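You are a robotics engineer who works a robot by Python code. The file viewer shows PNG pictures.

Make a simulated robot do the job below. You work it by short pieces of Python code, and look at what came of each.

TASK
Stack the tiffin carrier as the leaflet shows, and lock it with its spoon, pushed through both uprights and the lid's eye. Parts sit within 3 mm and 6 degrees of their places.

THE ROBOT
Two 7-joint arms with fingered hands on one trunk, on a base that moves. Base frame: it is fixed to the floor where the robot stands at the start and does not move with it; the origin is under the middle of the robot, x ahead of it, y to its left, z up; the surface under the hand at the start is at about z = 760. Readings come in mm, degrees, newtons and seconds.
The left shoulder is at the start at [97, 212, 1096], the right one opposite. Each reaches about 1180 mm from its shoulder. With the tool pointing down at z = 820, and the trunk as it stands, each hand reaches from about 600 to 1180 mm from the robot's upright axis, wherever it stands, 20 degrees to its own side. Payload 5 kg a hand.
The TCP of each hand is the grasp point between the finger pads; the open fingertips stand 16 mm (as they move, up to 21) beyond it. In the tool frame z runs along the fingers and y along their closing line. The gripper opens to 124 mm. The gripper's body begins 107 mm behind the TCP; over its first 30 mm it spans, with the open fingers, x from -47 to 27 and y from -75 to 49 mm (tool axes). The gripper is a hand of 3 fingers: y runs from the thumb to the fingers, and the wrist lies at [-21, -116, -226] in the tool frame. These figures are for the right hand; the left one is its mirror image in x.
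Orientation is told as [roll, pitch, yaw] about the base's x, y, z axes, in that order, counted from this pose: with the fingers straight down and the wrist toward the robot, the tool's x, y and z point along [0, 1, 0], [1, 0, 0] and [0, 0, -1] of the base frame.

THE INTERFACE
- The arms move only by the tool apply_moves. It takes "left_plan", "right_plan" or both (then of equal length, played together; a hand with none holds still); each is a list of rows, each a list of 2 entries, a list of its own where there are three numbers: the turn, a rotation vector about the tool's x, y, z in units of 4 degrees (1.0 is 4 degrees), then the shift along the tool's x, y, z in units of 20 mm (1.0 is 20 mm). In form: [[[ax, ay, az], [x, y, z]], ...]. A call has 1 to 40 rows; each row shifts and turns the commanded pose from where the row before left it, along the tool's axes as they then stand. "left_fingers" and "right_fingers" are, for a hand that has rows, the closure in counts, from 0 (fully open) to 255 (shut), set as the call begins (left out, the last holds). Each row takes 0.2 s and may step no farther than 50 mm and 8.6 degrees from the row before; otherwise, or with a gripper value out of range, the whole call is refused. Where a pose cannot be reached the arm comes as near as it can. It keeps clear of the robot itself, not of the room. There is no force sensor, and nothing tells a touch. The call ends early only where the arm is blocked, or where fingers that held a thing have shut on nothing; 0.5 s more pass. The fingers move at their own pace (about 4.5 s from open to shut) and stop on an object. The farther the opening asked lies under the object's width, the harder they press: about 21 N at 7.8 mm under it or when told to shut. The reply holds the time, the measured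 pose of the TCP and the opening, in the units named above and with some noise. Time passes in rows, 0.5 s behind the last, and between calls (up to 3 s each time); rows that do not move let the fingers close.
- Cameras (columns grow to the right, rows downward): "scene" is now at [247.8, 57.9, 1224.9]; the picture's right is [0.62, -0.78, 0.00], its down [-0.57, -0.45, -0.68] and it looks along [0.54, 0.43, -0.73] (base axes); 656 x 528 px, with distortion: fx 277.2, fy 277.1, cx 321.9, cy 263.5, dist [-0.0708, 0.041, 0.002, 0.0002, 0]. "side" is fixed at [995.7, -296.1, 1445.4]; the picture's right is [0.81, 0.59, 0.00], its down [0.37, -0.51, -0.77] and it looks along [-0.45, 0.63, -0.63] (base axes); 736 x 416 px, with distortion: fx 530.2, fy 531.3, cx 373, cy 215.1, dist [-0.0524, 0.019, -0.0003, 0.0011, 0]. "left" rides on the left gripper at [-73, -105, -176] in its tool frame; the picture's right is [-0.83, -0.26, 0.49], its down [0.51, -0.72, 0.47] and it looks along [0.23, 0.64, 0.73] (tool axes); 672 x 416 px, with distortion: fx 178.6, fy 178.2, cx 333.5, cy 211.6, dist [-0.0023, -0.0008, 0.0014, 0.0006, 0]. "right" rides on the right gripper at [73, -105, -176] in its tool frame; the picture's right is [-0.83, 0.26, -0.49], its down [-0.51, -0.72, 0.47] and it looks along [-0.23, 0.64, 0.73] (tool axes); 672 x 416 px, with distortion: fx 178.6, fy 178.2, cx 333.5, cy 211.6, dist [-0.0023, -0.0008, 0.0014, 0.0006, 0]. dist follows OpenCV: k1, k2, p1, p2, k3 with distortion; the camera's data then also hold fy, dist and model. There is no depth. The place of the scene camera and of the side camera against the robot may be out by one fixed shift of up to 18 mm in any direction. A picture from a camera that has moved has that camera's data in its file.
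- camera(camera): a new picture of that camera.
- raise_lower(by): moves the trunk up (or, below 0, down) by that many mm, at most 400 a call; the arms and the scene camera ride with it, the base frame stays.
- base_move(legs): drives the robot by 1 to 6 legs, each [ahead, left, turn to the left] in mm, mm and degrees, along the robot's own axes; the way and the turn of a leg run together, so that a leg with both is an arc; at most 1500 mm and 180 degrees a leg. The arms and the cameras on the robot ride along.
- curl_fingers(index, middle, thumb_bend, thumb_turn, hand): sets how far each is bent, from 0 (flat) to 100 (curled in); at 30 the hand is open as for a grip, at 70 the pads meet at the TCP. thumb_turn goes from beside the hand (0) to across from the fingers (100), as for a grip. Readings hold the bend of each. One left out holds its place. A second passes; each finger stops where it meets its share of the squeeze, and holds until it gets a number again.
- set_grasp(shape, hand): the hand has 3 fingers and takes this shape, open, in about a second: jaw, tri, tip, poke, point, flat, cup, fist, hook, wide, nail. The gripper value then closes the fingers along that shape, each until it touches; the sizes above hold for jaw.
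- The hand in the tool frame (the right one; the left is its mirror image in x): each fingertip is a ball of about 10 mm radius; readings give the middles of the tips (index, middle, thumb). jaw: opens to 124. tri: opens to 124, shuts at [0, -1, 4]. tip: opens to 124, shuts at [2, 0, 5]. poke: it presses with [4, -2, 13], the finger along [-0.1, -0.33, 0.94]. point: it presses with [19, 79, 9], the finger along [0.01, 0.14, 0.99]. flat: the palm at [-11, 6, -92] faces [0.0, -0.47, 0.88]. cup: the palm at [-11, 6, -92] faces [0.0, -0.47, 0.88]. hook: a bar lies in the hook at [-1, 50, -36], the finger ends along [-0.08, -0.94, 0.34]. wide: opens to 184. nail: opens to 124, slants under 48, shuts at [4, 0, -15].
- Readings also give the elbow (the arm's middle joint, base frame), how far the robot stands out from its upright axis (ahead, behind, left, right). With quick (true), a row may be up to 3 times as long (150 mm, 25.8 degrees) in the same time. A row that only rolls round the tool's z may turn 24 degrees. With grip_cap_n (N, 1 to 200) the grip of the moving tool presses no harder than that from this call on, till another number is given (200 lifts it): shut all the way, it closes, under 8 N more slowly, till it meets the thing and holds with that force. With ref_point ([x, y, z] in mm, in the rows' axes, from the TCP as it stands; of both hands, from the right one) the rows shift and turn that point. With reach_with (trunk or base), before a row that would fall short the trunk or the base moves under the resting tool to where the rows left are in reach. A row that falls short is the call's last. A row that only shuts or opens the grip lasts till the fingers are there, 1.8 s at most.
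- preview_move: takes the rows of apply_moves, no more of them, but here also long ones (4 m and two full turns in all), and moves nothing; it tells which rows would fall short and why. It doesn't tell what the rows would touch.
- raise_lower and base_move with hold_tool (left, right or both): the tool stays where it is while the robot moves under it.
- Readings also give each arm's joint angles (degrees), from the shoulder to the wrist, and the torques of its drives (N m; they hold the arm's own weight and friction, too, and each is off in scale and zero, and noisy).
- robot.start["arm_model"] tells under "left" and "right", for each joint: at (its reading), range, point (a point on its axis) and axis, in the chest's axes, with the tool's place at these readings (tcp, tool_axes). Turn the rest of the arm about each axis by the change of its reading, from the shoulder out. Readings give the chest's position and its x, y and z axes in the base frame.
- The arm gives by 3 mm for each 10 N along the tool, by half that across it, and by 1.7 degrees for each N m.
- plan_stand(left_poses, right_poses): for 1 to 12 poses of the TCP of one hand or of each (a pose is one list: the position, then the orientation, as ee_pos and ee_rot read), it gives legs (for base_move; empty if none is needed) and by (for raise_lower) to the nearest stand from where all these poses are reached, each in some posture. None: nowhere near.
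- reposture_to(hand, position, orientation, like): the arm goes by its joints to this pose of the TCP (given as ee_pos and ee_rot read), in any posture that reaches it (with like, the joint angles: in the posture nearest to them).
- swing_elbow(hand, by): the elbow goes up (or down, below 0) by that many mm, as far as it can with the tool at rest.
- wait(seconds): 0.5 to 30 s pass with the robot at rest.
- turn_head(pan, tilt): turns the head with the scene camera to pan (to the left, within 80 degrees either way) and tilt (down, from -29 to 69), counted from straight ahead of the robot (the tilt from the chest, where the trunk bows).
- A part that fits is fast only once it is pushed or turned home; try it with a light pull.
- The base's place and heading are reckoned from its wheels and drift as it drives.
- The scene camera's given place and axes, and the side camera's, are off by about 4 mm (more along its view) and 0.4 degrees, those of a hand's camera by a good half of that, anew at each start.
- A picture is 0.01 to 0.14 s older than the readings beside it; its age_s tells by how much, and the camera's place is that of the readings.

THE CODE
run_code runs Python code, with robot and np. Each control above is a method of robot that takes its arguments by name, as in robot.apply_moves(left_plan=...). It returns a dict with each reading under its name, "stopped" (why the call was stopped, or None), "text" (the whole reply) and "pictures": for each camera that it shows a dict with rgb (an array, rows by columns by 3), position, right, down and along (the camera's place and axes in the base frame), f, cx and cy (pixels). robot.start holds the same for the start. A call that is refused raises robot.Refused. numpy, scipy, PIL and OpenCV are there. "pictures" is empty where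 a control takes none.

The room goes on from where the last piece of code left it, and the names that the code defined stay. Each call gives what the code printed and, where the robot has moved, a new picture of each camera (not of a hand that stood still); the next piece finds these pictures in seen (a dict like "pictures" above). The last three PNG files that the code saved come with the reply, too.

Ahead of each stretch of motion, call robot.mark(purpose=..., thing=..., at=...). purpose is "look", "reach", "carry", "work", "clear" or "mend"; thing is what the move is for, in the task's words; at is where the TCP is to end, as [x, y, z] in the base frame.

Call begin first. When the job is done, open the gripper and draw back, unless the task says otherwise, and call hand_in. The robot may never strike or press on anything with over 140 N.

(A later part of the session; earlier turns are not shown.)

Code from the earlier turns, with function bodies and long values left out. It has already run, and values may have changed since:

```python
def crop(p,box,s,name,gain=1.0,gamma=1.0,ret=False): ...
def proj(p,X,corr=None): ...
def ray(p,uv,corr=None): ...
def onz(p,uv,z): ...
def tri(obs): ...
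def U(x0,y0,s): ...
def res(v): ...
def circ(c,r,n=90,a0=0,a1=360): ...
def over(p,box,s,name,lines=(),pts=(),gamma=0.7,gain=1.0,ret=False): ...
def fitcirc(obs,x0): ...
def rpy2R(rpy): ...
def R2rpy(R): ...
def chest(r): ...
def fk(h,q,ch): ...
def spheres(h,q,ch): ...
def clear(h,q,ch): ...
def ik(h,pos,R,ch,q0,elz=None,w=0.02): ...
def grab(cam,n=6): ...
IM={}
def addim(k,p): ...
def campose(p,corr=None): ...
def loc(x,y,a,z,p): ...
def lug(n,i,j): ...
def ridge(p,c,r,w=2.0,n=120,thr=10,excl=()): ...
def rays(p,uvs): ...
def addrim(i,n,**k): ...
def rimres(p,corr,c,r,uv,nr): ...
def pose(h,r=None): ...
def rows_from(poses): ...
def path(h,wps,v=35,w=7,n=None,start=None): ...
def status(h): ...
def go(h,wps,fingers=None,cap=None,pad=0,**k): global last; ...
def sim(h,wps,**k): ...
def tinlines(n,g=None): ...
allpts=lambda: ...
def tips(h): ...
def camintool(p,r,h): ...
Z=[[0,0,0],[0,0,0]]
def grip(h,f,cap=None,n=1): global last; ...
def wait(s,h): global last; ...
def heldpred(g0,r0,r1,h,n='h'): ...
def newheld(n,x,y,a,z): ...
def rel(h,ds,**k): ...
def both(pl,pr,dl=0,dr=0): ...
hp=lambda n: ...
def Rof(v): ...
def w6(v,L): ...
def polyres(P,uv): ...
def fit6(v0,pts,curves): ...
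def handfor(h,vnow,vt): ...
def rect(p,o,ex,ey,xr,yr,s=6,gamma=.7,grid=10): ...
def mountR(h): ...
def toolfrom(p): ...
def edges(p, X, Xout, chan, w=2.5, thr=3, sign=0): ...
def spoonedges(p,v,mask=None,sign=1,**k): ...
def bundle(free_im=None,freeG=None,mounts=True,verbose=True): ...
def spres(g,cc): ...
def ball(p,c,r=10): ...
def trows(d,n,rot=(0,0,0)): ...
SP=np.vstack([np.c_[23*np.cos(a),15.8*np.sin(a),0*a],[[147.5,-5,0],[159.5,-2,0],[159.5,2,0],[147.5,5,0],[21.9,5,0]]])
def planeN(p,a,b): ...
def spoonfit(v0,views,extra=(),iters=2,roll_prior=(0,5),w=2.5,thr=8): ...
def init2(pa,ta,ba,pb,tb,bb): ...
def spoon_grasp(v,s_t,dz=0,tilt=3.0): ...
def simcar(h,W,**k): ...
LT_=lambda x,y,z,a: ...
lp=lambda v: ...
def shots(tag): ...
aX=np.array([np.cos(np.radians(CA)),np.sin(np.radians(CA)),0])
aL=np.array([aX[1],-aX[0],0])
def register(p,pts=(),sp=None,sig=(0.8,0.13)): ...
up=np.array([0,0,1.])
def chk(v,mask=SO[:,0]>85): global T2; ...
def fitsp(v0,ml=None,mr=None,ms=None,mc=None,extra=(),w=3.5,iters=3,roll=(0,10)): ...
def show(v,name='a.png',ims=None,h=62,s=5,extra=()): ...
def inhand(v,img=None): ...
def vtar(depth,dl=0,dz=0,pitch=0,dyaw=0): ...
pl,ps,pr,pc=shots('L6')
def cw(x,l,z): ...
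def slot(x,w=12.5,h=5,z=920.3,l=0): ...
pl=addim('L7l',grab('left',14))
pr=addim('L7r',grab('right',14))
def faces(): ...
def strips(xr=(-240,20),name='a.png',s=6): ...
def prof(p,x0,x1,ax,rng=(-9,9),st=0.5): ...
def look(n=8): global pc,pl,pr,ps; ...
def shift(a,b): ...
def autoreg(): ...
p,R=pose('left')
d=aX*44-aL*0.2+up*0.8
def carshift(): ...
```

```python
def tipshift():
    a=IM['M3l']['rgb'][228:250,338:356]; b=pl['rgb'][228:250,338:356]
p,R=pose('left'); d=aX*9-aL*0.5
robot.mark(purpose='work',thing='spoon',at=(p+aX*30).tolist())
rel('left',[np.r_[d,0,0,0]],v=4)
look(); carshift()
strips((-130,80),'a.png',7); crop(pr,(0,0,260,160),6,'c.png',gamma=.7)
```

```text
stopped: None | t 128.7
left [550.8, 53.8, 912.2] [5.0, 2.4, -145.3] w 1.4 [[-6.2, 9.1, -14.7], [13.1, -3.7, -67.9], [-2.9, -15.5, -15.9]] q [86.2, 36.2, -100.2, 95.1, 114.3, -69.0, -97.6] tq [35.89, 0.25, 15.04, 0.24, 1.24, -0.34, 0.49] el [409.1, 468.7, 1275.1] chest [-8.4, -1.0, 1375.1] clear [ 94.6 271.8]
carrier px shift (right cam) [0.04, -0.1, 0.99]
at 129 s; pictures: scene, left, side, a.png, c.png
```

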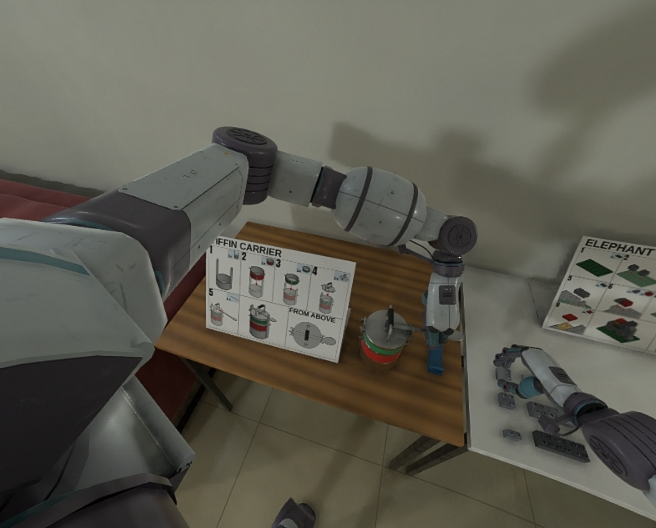

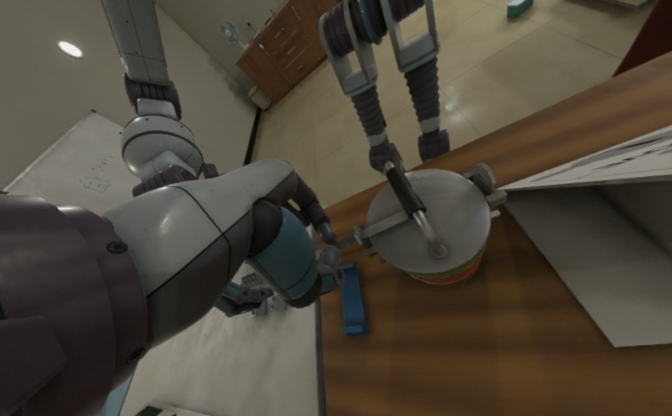

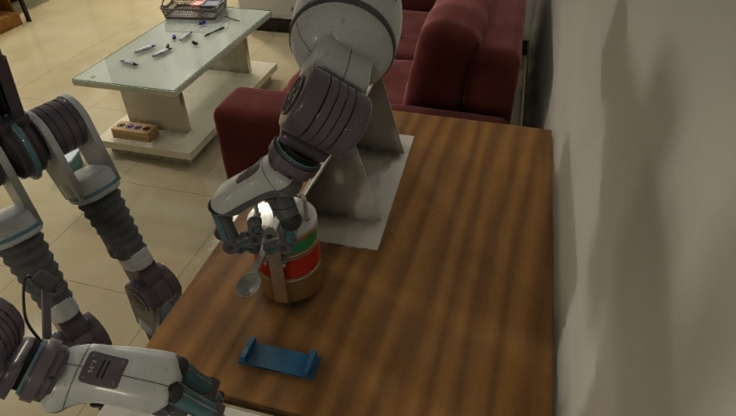

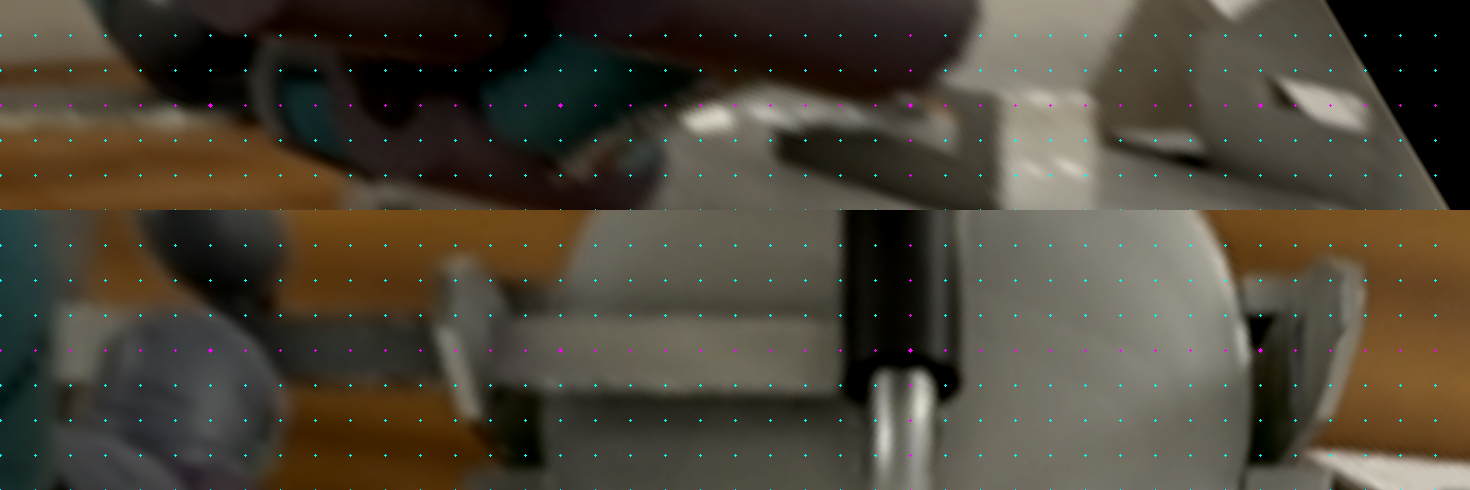

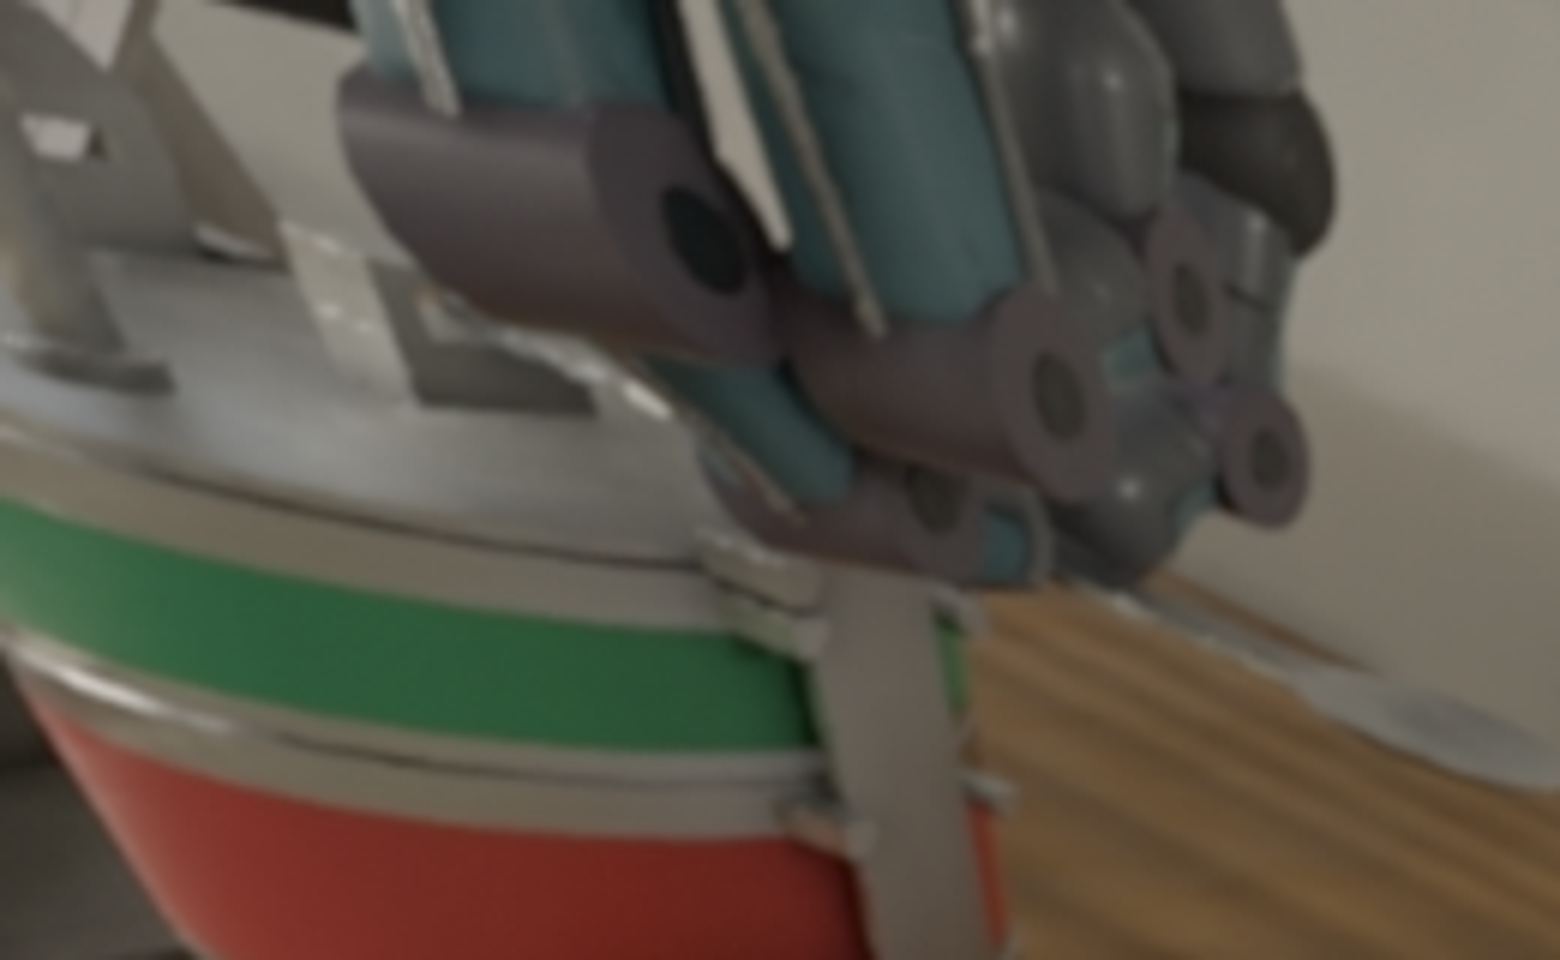

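```python
p,R=pose('left'); d=aX*23+up*0.7
robot.mark(purpose='work',thing='spoon',at=(p+d).tolist())
rel('left',[np.r_[d,0,0,0]],v=5)
look(); carshift()
strips((-150,80),'a.png',7); crop(pr,(0,0,280,160),5.5,'c.png',gamma=.7); crop(ps,(195,170,345,320),7,'b.png',gamma=.7)
```

```text
stopped: None | t 130.3
left [539.4, 73.4, 913.5] [5.0, 2.4, -145.3] w 1.4 [[-6.2, 9.1, -14.7], [13.1, -3.7, -67.9], [-2.9, -15.5, -15.9]] q [85.9, 38.9, -100.0, 97.5, 113.6, -69.1, -97.8] tq [36.47, 1.38, 15.9, 0.91, 1.46, -0.61, 0.62] el [395.3, 484.4, 1276.8] chest [-8.4, -1.0, 1375.1] clear [ 76.6 275. ]
carrier px shift (right cam) [-0.13, -0.22, 0.98]
at 130 s; pictures: scene, left, side, a.png, c.png, b.png
```

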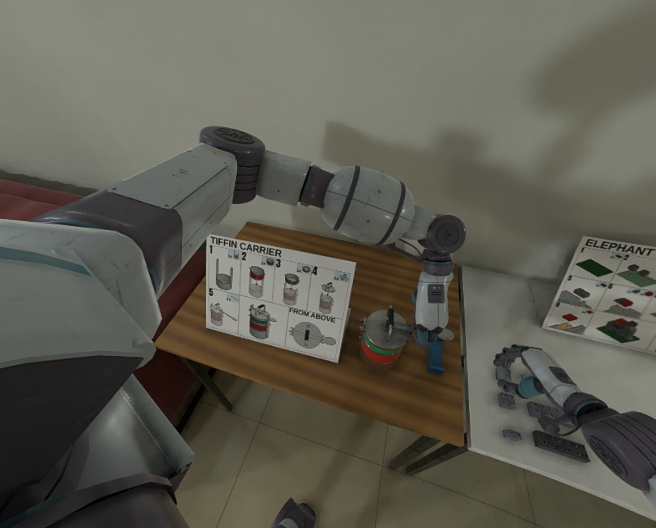

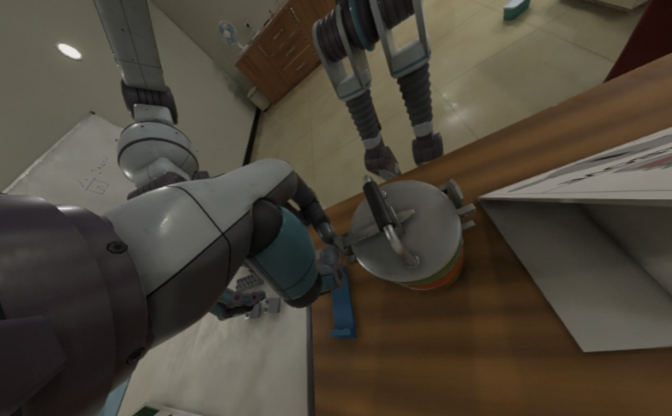

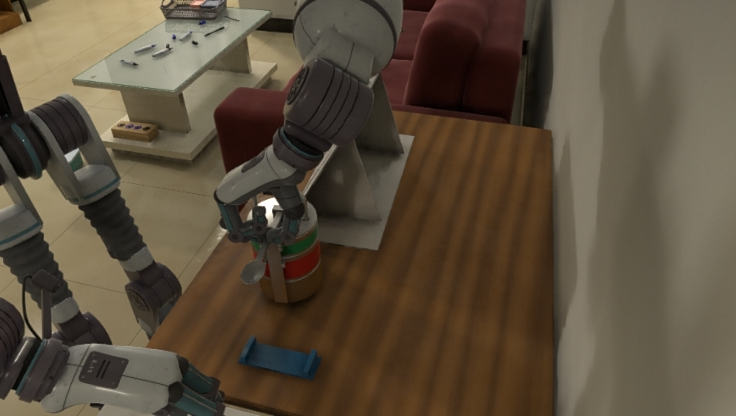

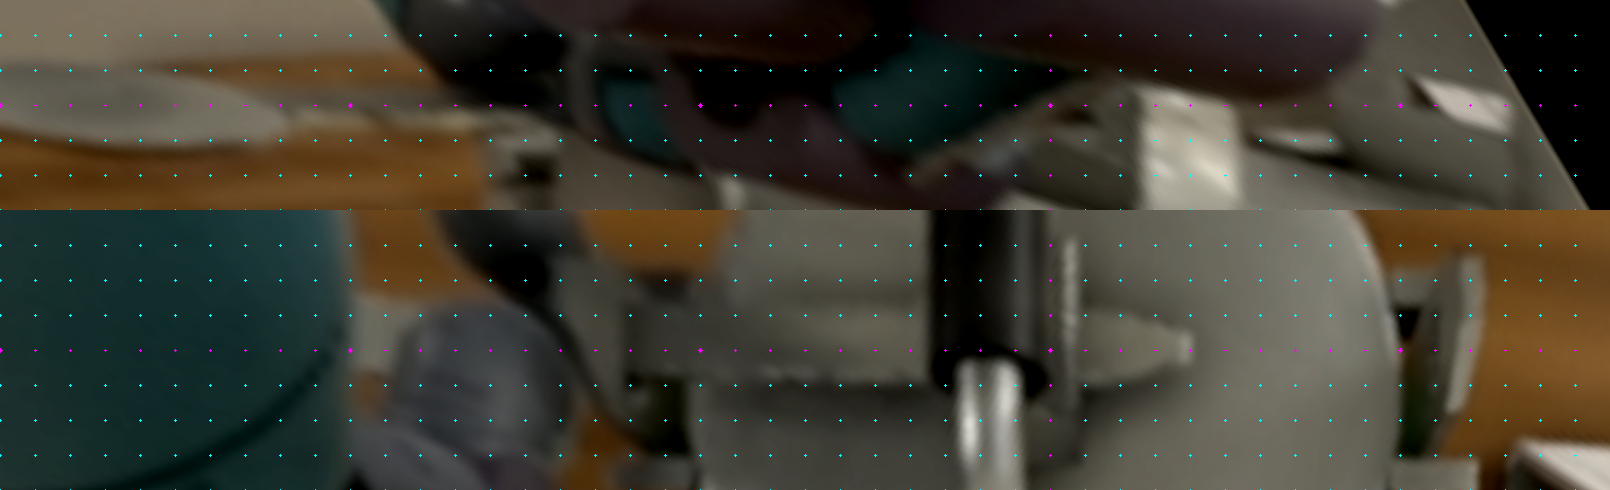

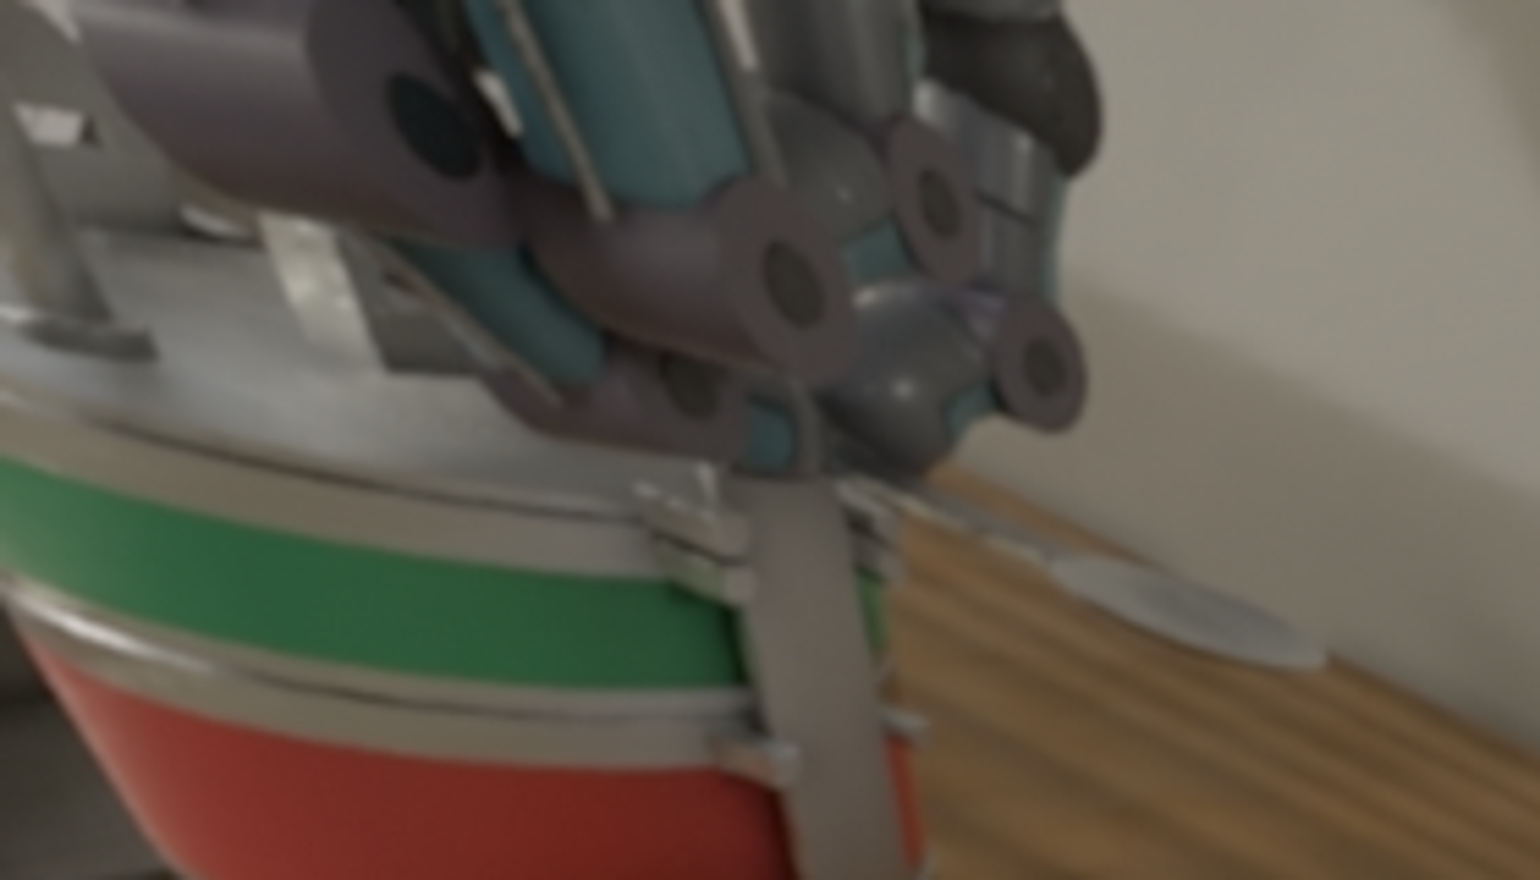

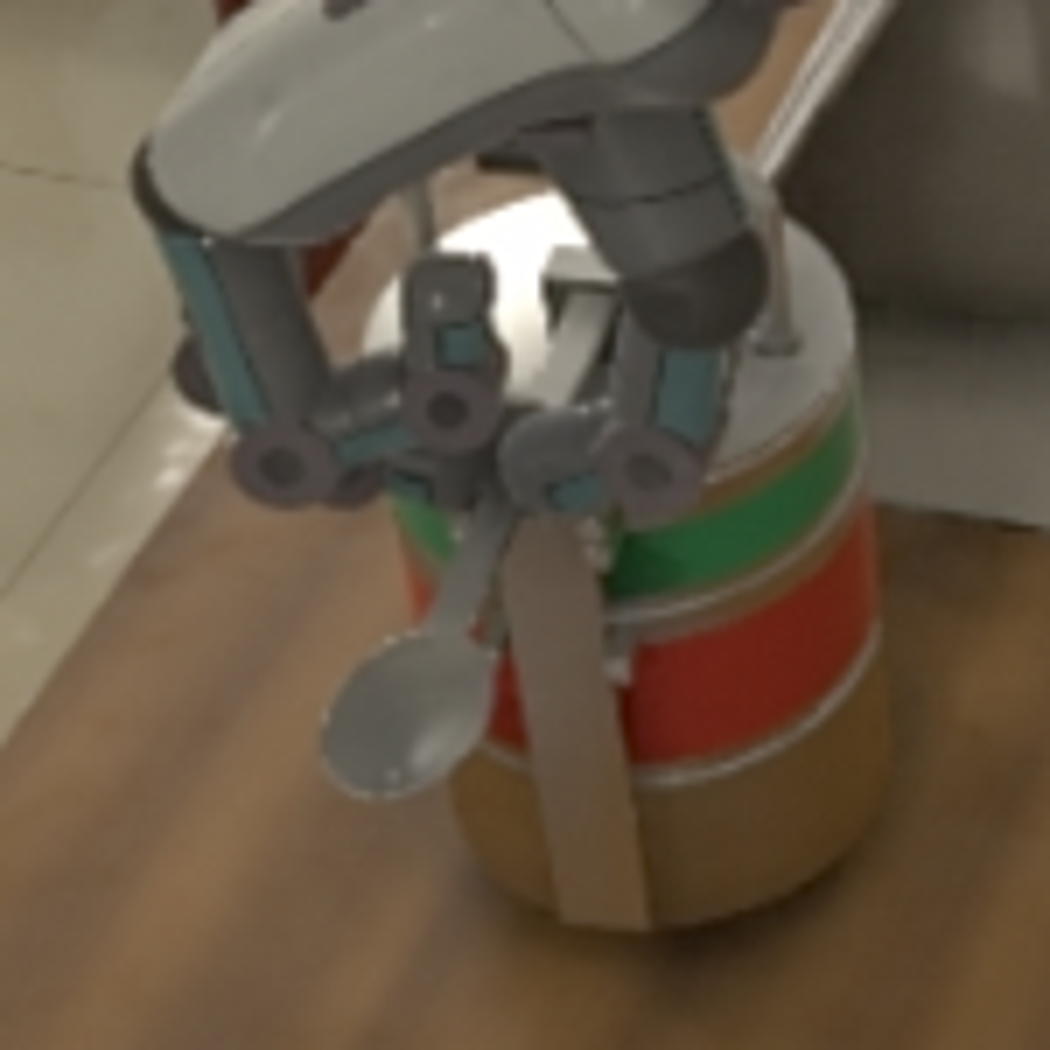

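```python
p,R=pose('left'); P_rel=p.copy()
robot.mark(purpose='reach',thing='spoon',at=(p-aX*65+aL*2.5).tolist())
rows=trows(R.T@(aL*2.5),3)+trows(R.T@(-aX*22),6)
last=robot.apply_moves(left_plan=rows,left_fingers=171); status('left')
look(); carshift()
strips((-175,80),'a.png',6); crop(pr,(0,0,280,160),5.5,'c.png',gamma=.7); crop(ps,(195,170,345,320),7,'b.png',gamma=.7)
```

```text
stopped: None | t 133.8
left [552.4, 55.0, 914.2] [5.0, 2.4, -145.3] w 41.2 [[-3.8, 30.5, -15.4], [13.1, -3.9, -57.4], [-2.1, -30.9, -17.5]] q [86.2, 36.3, -100.1, 94.9, 114.4, -69.2, -97.9] tq [37.15, 0.93, 15.4, 0.02, 1.24, -0.37, 0.55] el [406.6, 466.3, 1277.5] chest [-8.6, -1.0, 1375.3] clear [ 94.1 269.6]
carrier px shift (right cam) [-0.07, -0.12, 0.99]
at 134 s; pictures: scene, left, side, a.png, c.png, b.png
```

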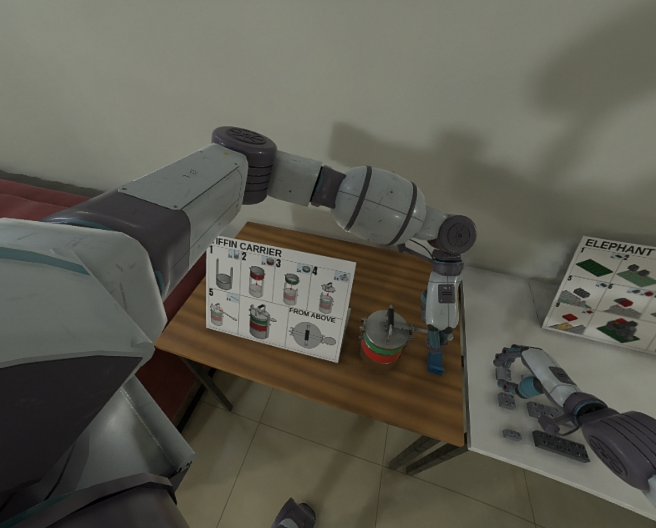

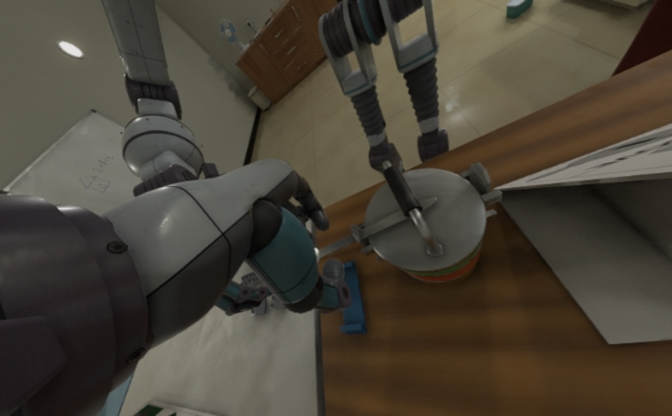

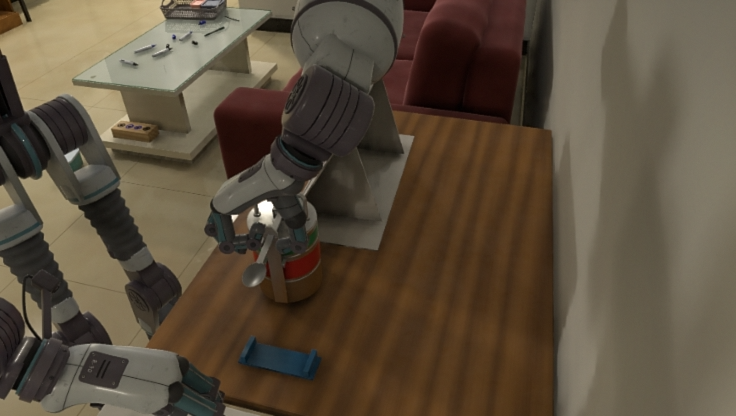

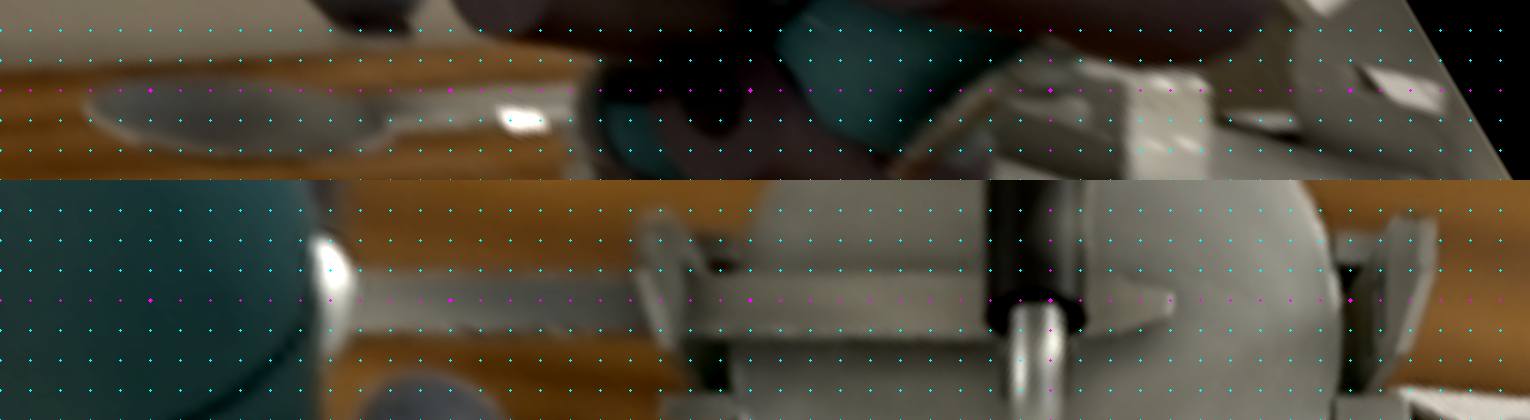

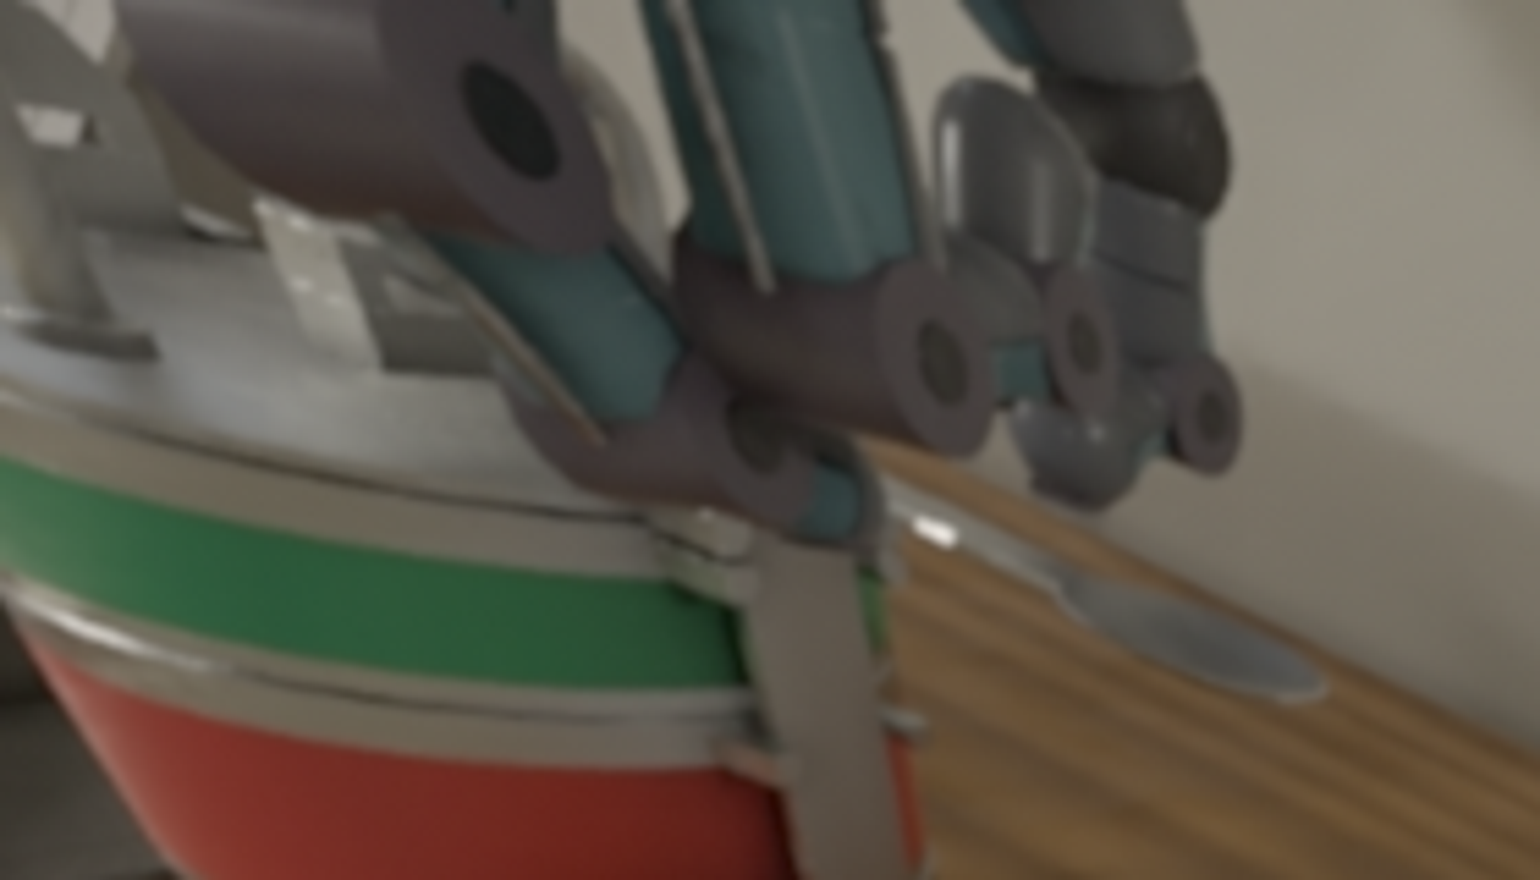

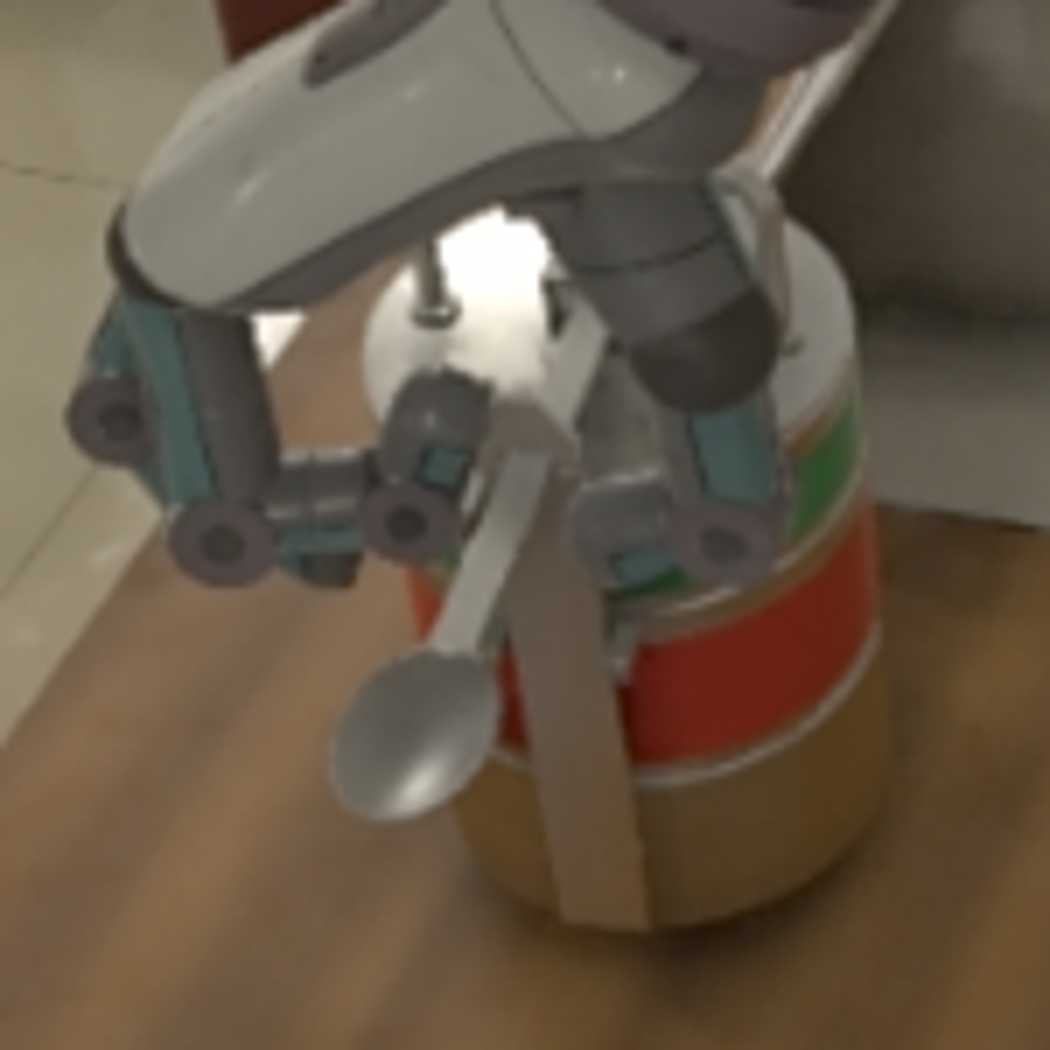

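```python
p,R=pose('left'); Bc=np.c_[aX,aL,up]
pt,Rt=toolfrom(pl)
m0=np.array([-4.5,-3.2,-15.3]); print('mid now (reading, cam)',(p+R@m0-cw(0,0,920.3))@Bc,(pt+Rt@m0-cw(0,0,920.3))@Bc)
for k in ('M3l','M4l','M5l'):
    a,B=toolfrom(IM[k]); print(k,(a+B@m0-cw(0,0,920.3))@Bc)
rot=np.array(last['left_ee_rot']); rot2=np.array([4.0,0.3,rot[2]-3.5]); R2=rpy2R(rot2)
m1=np.array([-3.7,-1.8,-15.8])
d=Bc@np.array([-43.3,-2.5,-4.7])+R@m0-R2@m1; print(d@Bc)
robot.mark(purpose='reach',thing='spoon',at=(p+d).tolist())
rel('left',[np.r_[d,rot2-rot]],v=10)
look(); carshift()
T=tips('left'); print([((t-cw(0,0,920.3))@Bc).round(1) for t in T])
pt,Rt=toolfrom(pl); T2=[pt+Rt@np.array(f) for f in last['left_fingertips']]; print([((t-cw(0,0,920.3))@Bc).round(1) for t in T2])
vh=vtar(80.8,dz=2.4,pitch=-2.45)
strips((-175,80),'a.png',6); crop(pr,(100,40,300,160),7,'c.png',gamma=.7); over(ps,(195,220,305,310),10,'b.png',lines=[w6(vh,SP)]+[ball(ps,t,r) for t,r in zip(T2,(9.3,9.3,10.5))],gamma=.7)
```

```text
mid now (reading, cam) [-94.7   2.    8.9] [-94.4   1.8   9.5]
M3l [-103.1    0.3    8. ]
M4l [-95.5  -0.3   7.8]
M5l [-72.9  -1.3   8.2]
[-42.1  -2.1  -5.2]
stopped: None | t 135.5
left [570.1, 16.5, 909.6] [4.0, 0.5, -148.6] w 41.2 [[-3.8, 30.5, -15.4], [13.1, -3.9, -57.4], [-2.1, -30.9, -17.5]] q [85.6, 29.9, -99.5, 87.5, 117.0, -72.9, -101.1] tq [38.59, -0.79, 15.05, -0.74, 1.31, -0.55, 0.57] el [430.0, 418.1, 1266.9] chest [-8.4, -1.1, 1375.2] clear [ 98.7 256.1]
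carrier px shift (right cam) [-0.17, -0.28, 0.99]
[array([-139.7,  -33.6,    4.1]), array([-151.9,    1.1,   47.5]), array([-138.1,   27.8,    6.9])]
[array([-139.4,  -32.5,    2.5]), array([-151.8,    2.1,   45.9]), array([-137.9,   28.8,    5.4])]
at 136 s; pictures: scene, left, side, a.png, c.png, b.png
```

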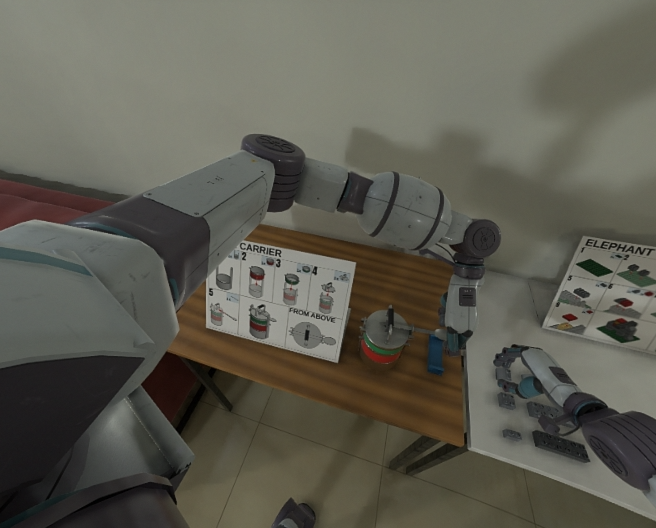

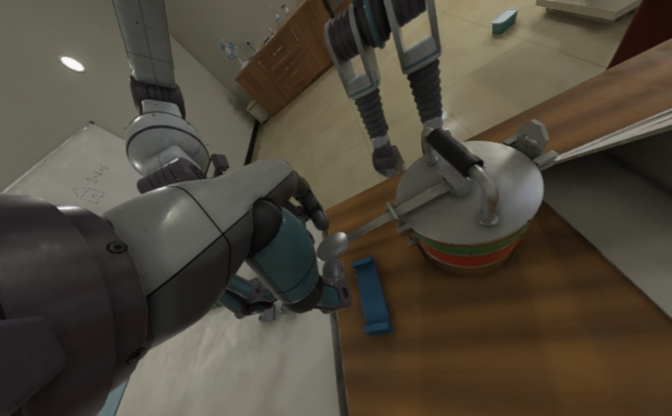

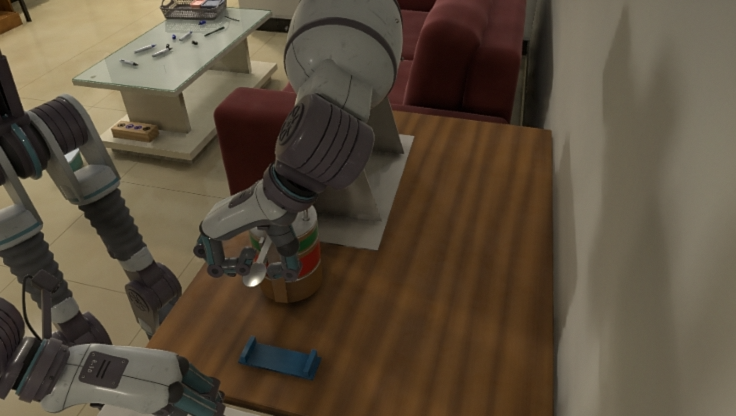

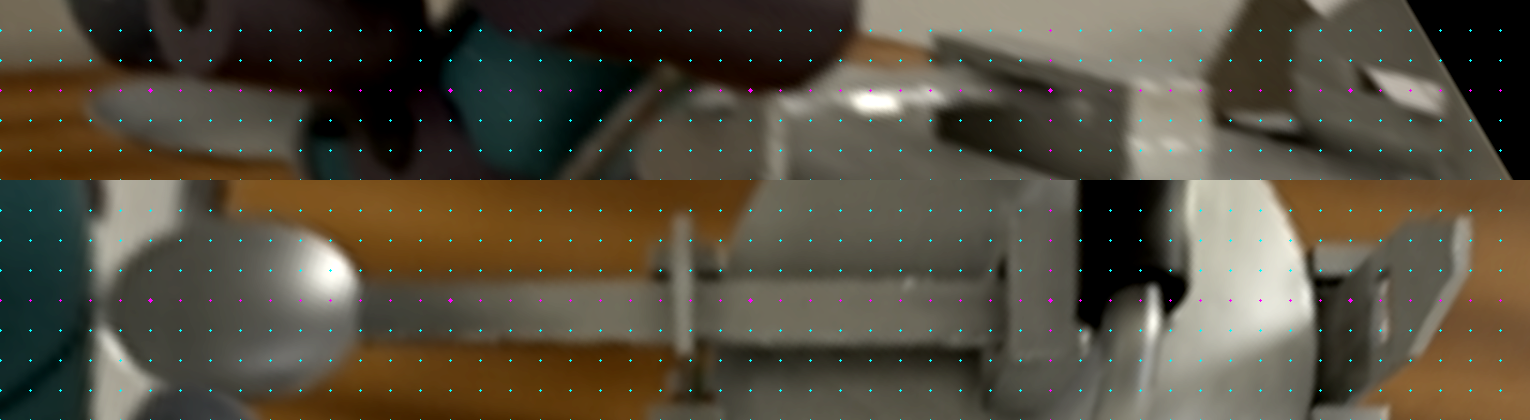

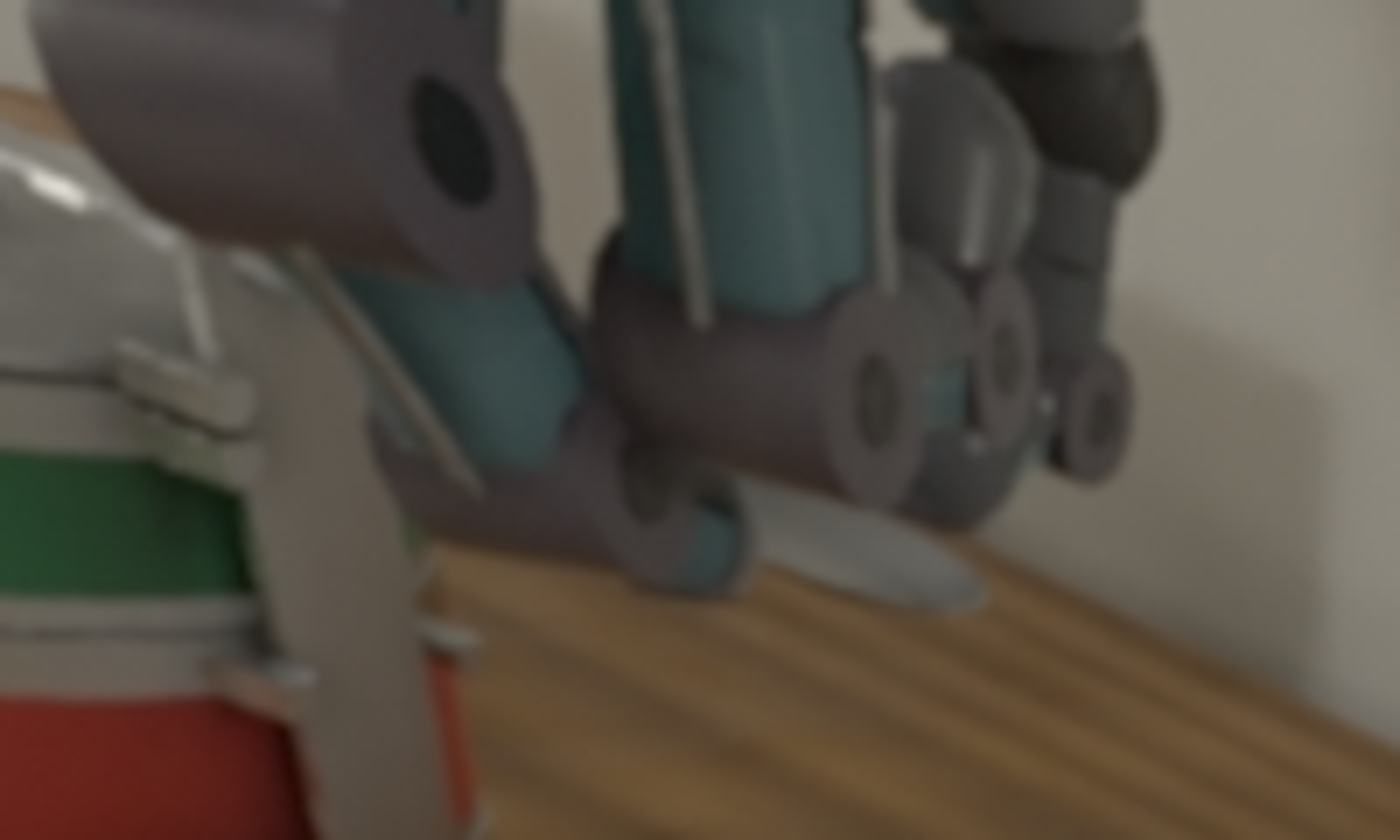

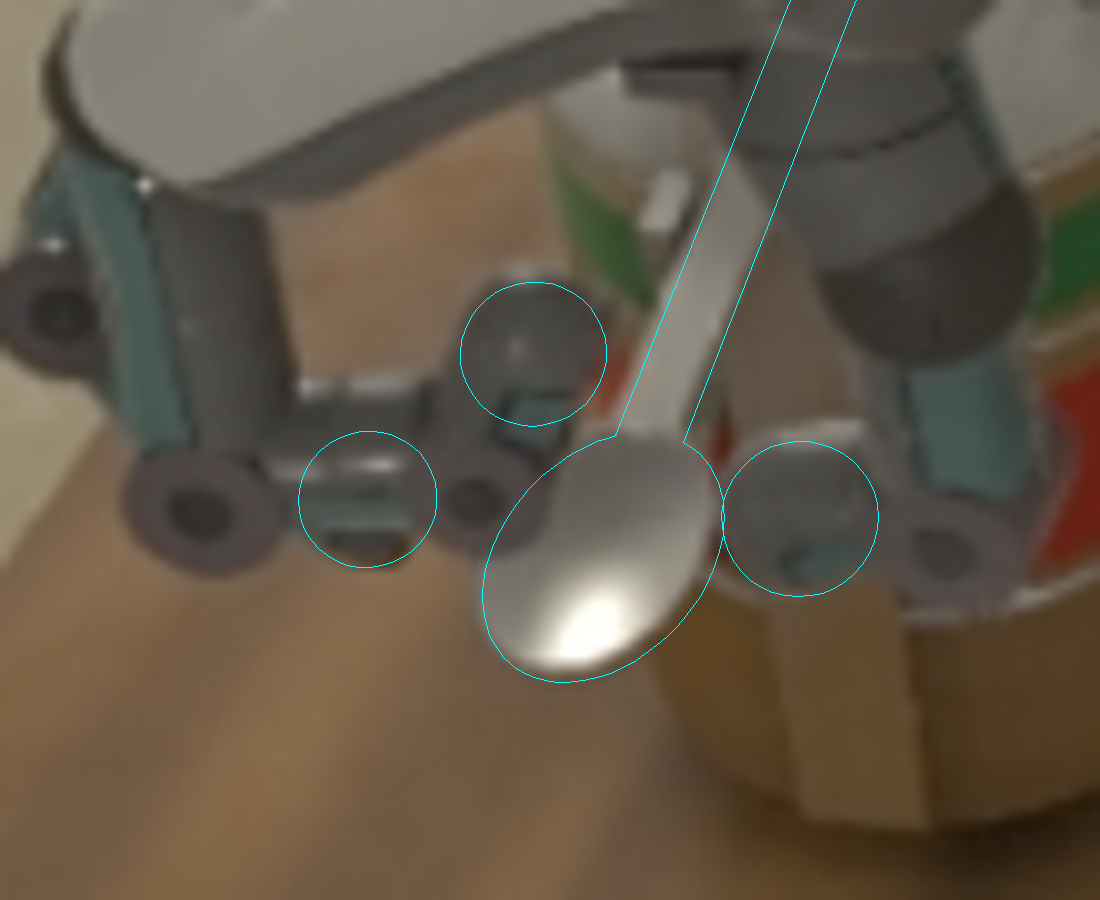

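```python
p,R=pose('left'); d=aL*0.6-up*0.6
robot.mark(purpose='reach',thing='spoon',at=(p+d).tolist())
last=robot.apply_moves(left_plan=trows(R.T@d,1)+[Z]*10,left_fingers=255,grip_cap_n=5); status('left')
look(); carshift()
def tp():
    global T2
    T=tips('left'); print([((t-cw(0,0,920.3))@Bc).round(1) for t in T[::2]])
    pt,Rt=toolfrom(pl); T2=[pt+Rt@np.array(f) for f in last['left_fingertips']]; print([((t-cw(0,0,920.3))@Bc).round(1) for t in T2[::2]])
tp()
strips((-175,80),'a.png',6); crop(pr,(0,0,280,160),5.5,'c.png',gamma=.7); over(ps,(195,220,305,310),10,'b.png',lines=[w6(vh,SP)],gamma=.7)
```

```text
stopped: None | t 138.9
left [570.6, 17.0, 909.3] [4.0, 0.5, -148.5] w 21.5 [[-4.8, 19.9, -13.8], [12.5, -3.4, -67.1], [-3.7, -23.3, -16.0]] q [85.5, 29.9, -99.4, 87.4, 117.0, -73.0, -101.1] tq [38.82, -0.43, 14.77, -0.71, 1.2, -0.58, 0.5] el [427.7, 422.2, 1267.8] chest [-8.5, -1.0, 1375.2] clear [ 98.1 255.6]
carrier px shift (right cam) [-0.15, -0.17, 0.99]
[array([-138.1,  -22.4,    2.3]), array([-136.8,   20.8,    4.9])]
[array([-137.8,  -21.3,    0.6]), array([-136.5,   21.8,    3.4])]
at 139 s; pictures: scene, left, side, a.png, c.png, b.png
```

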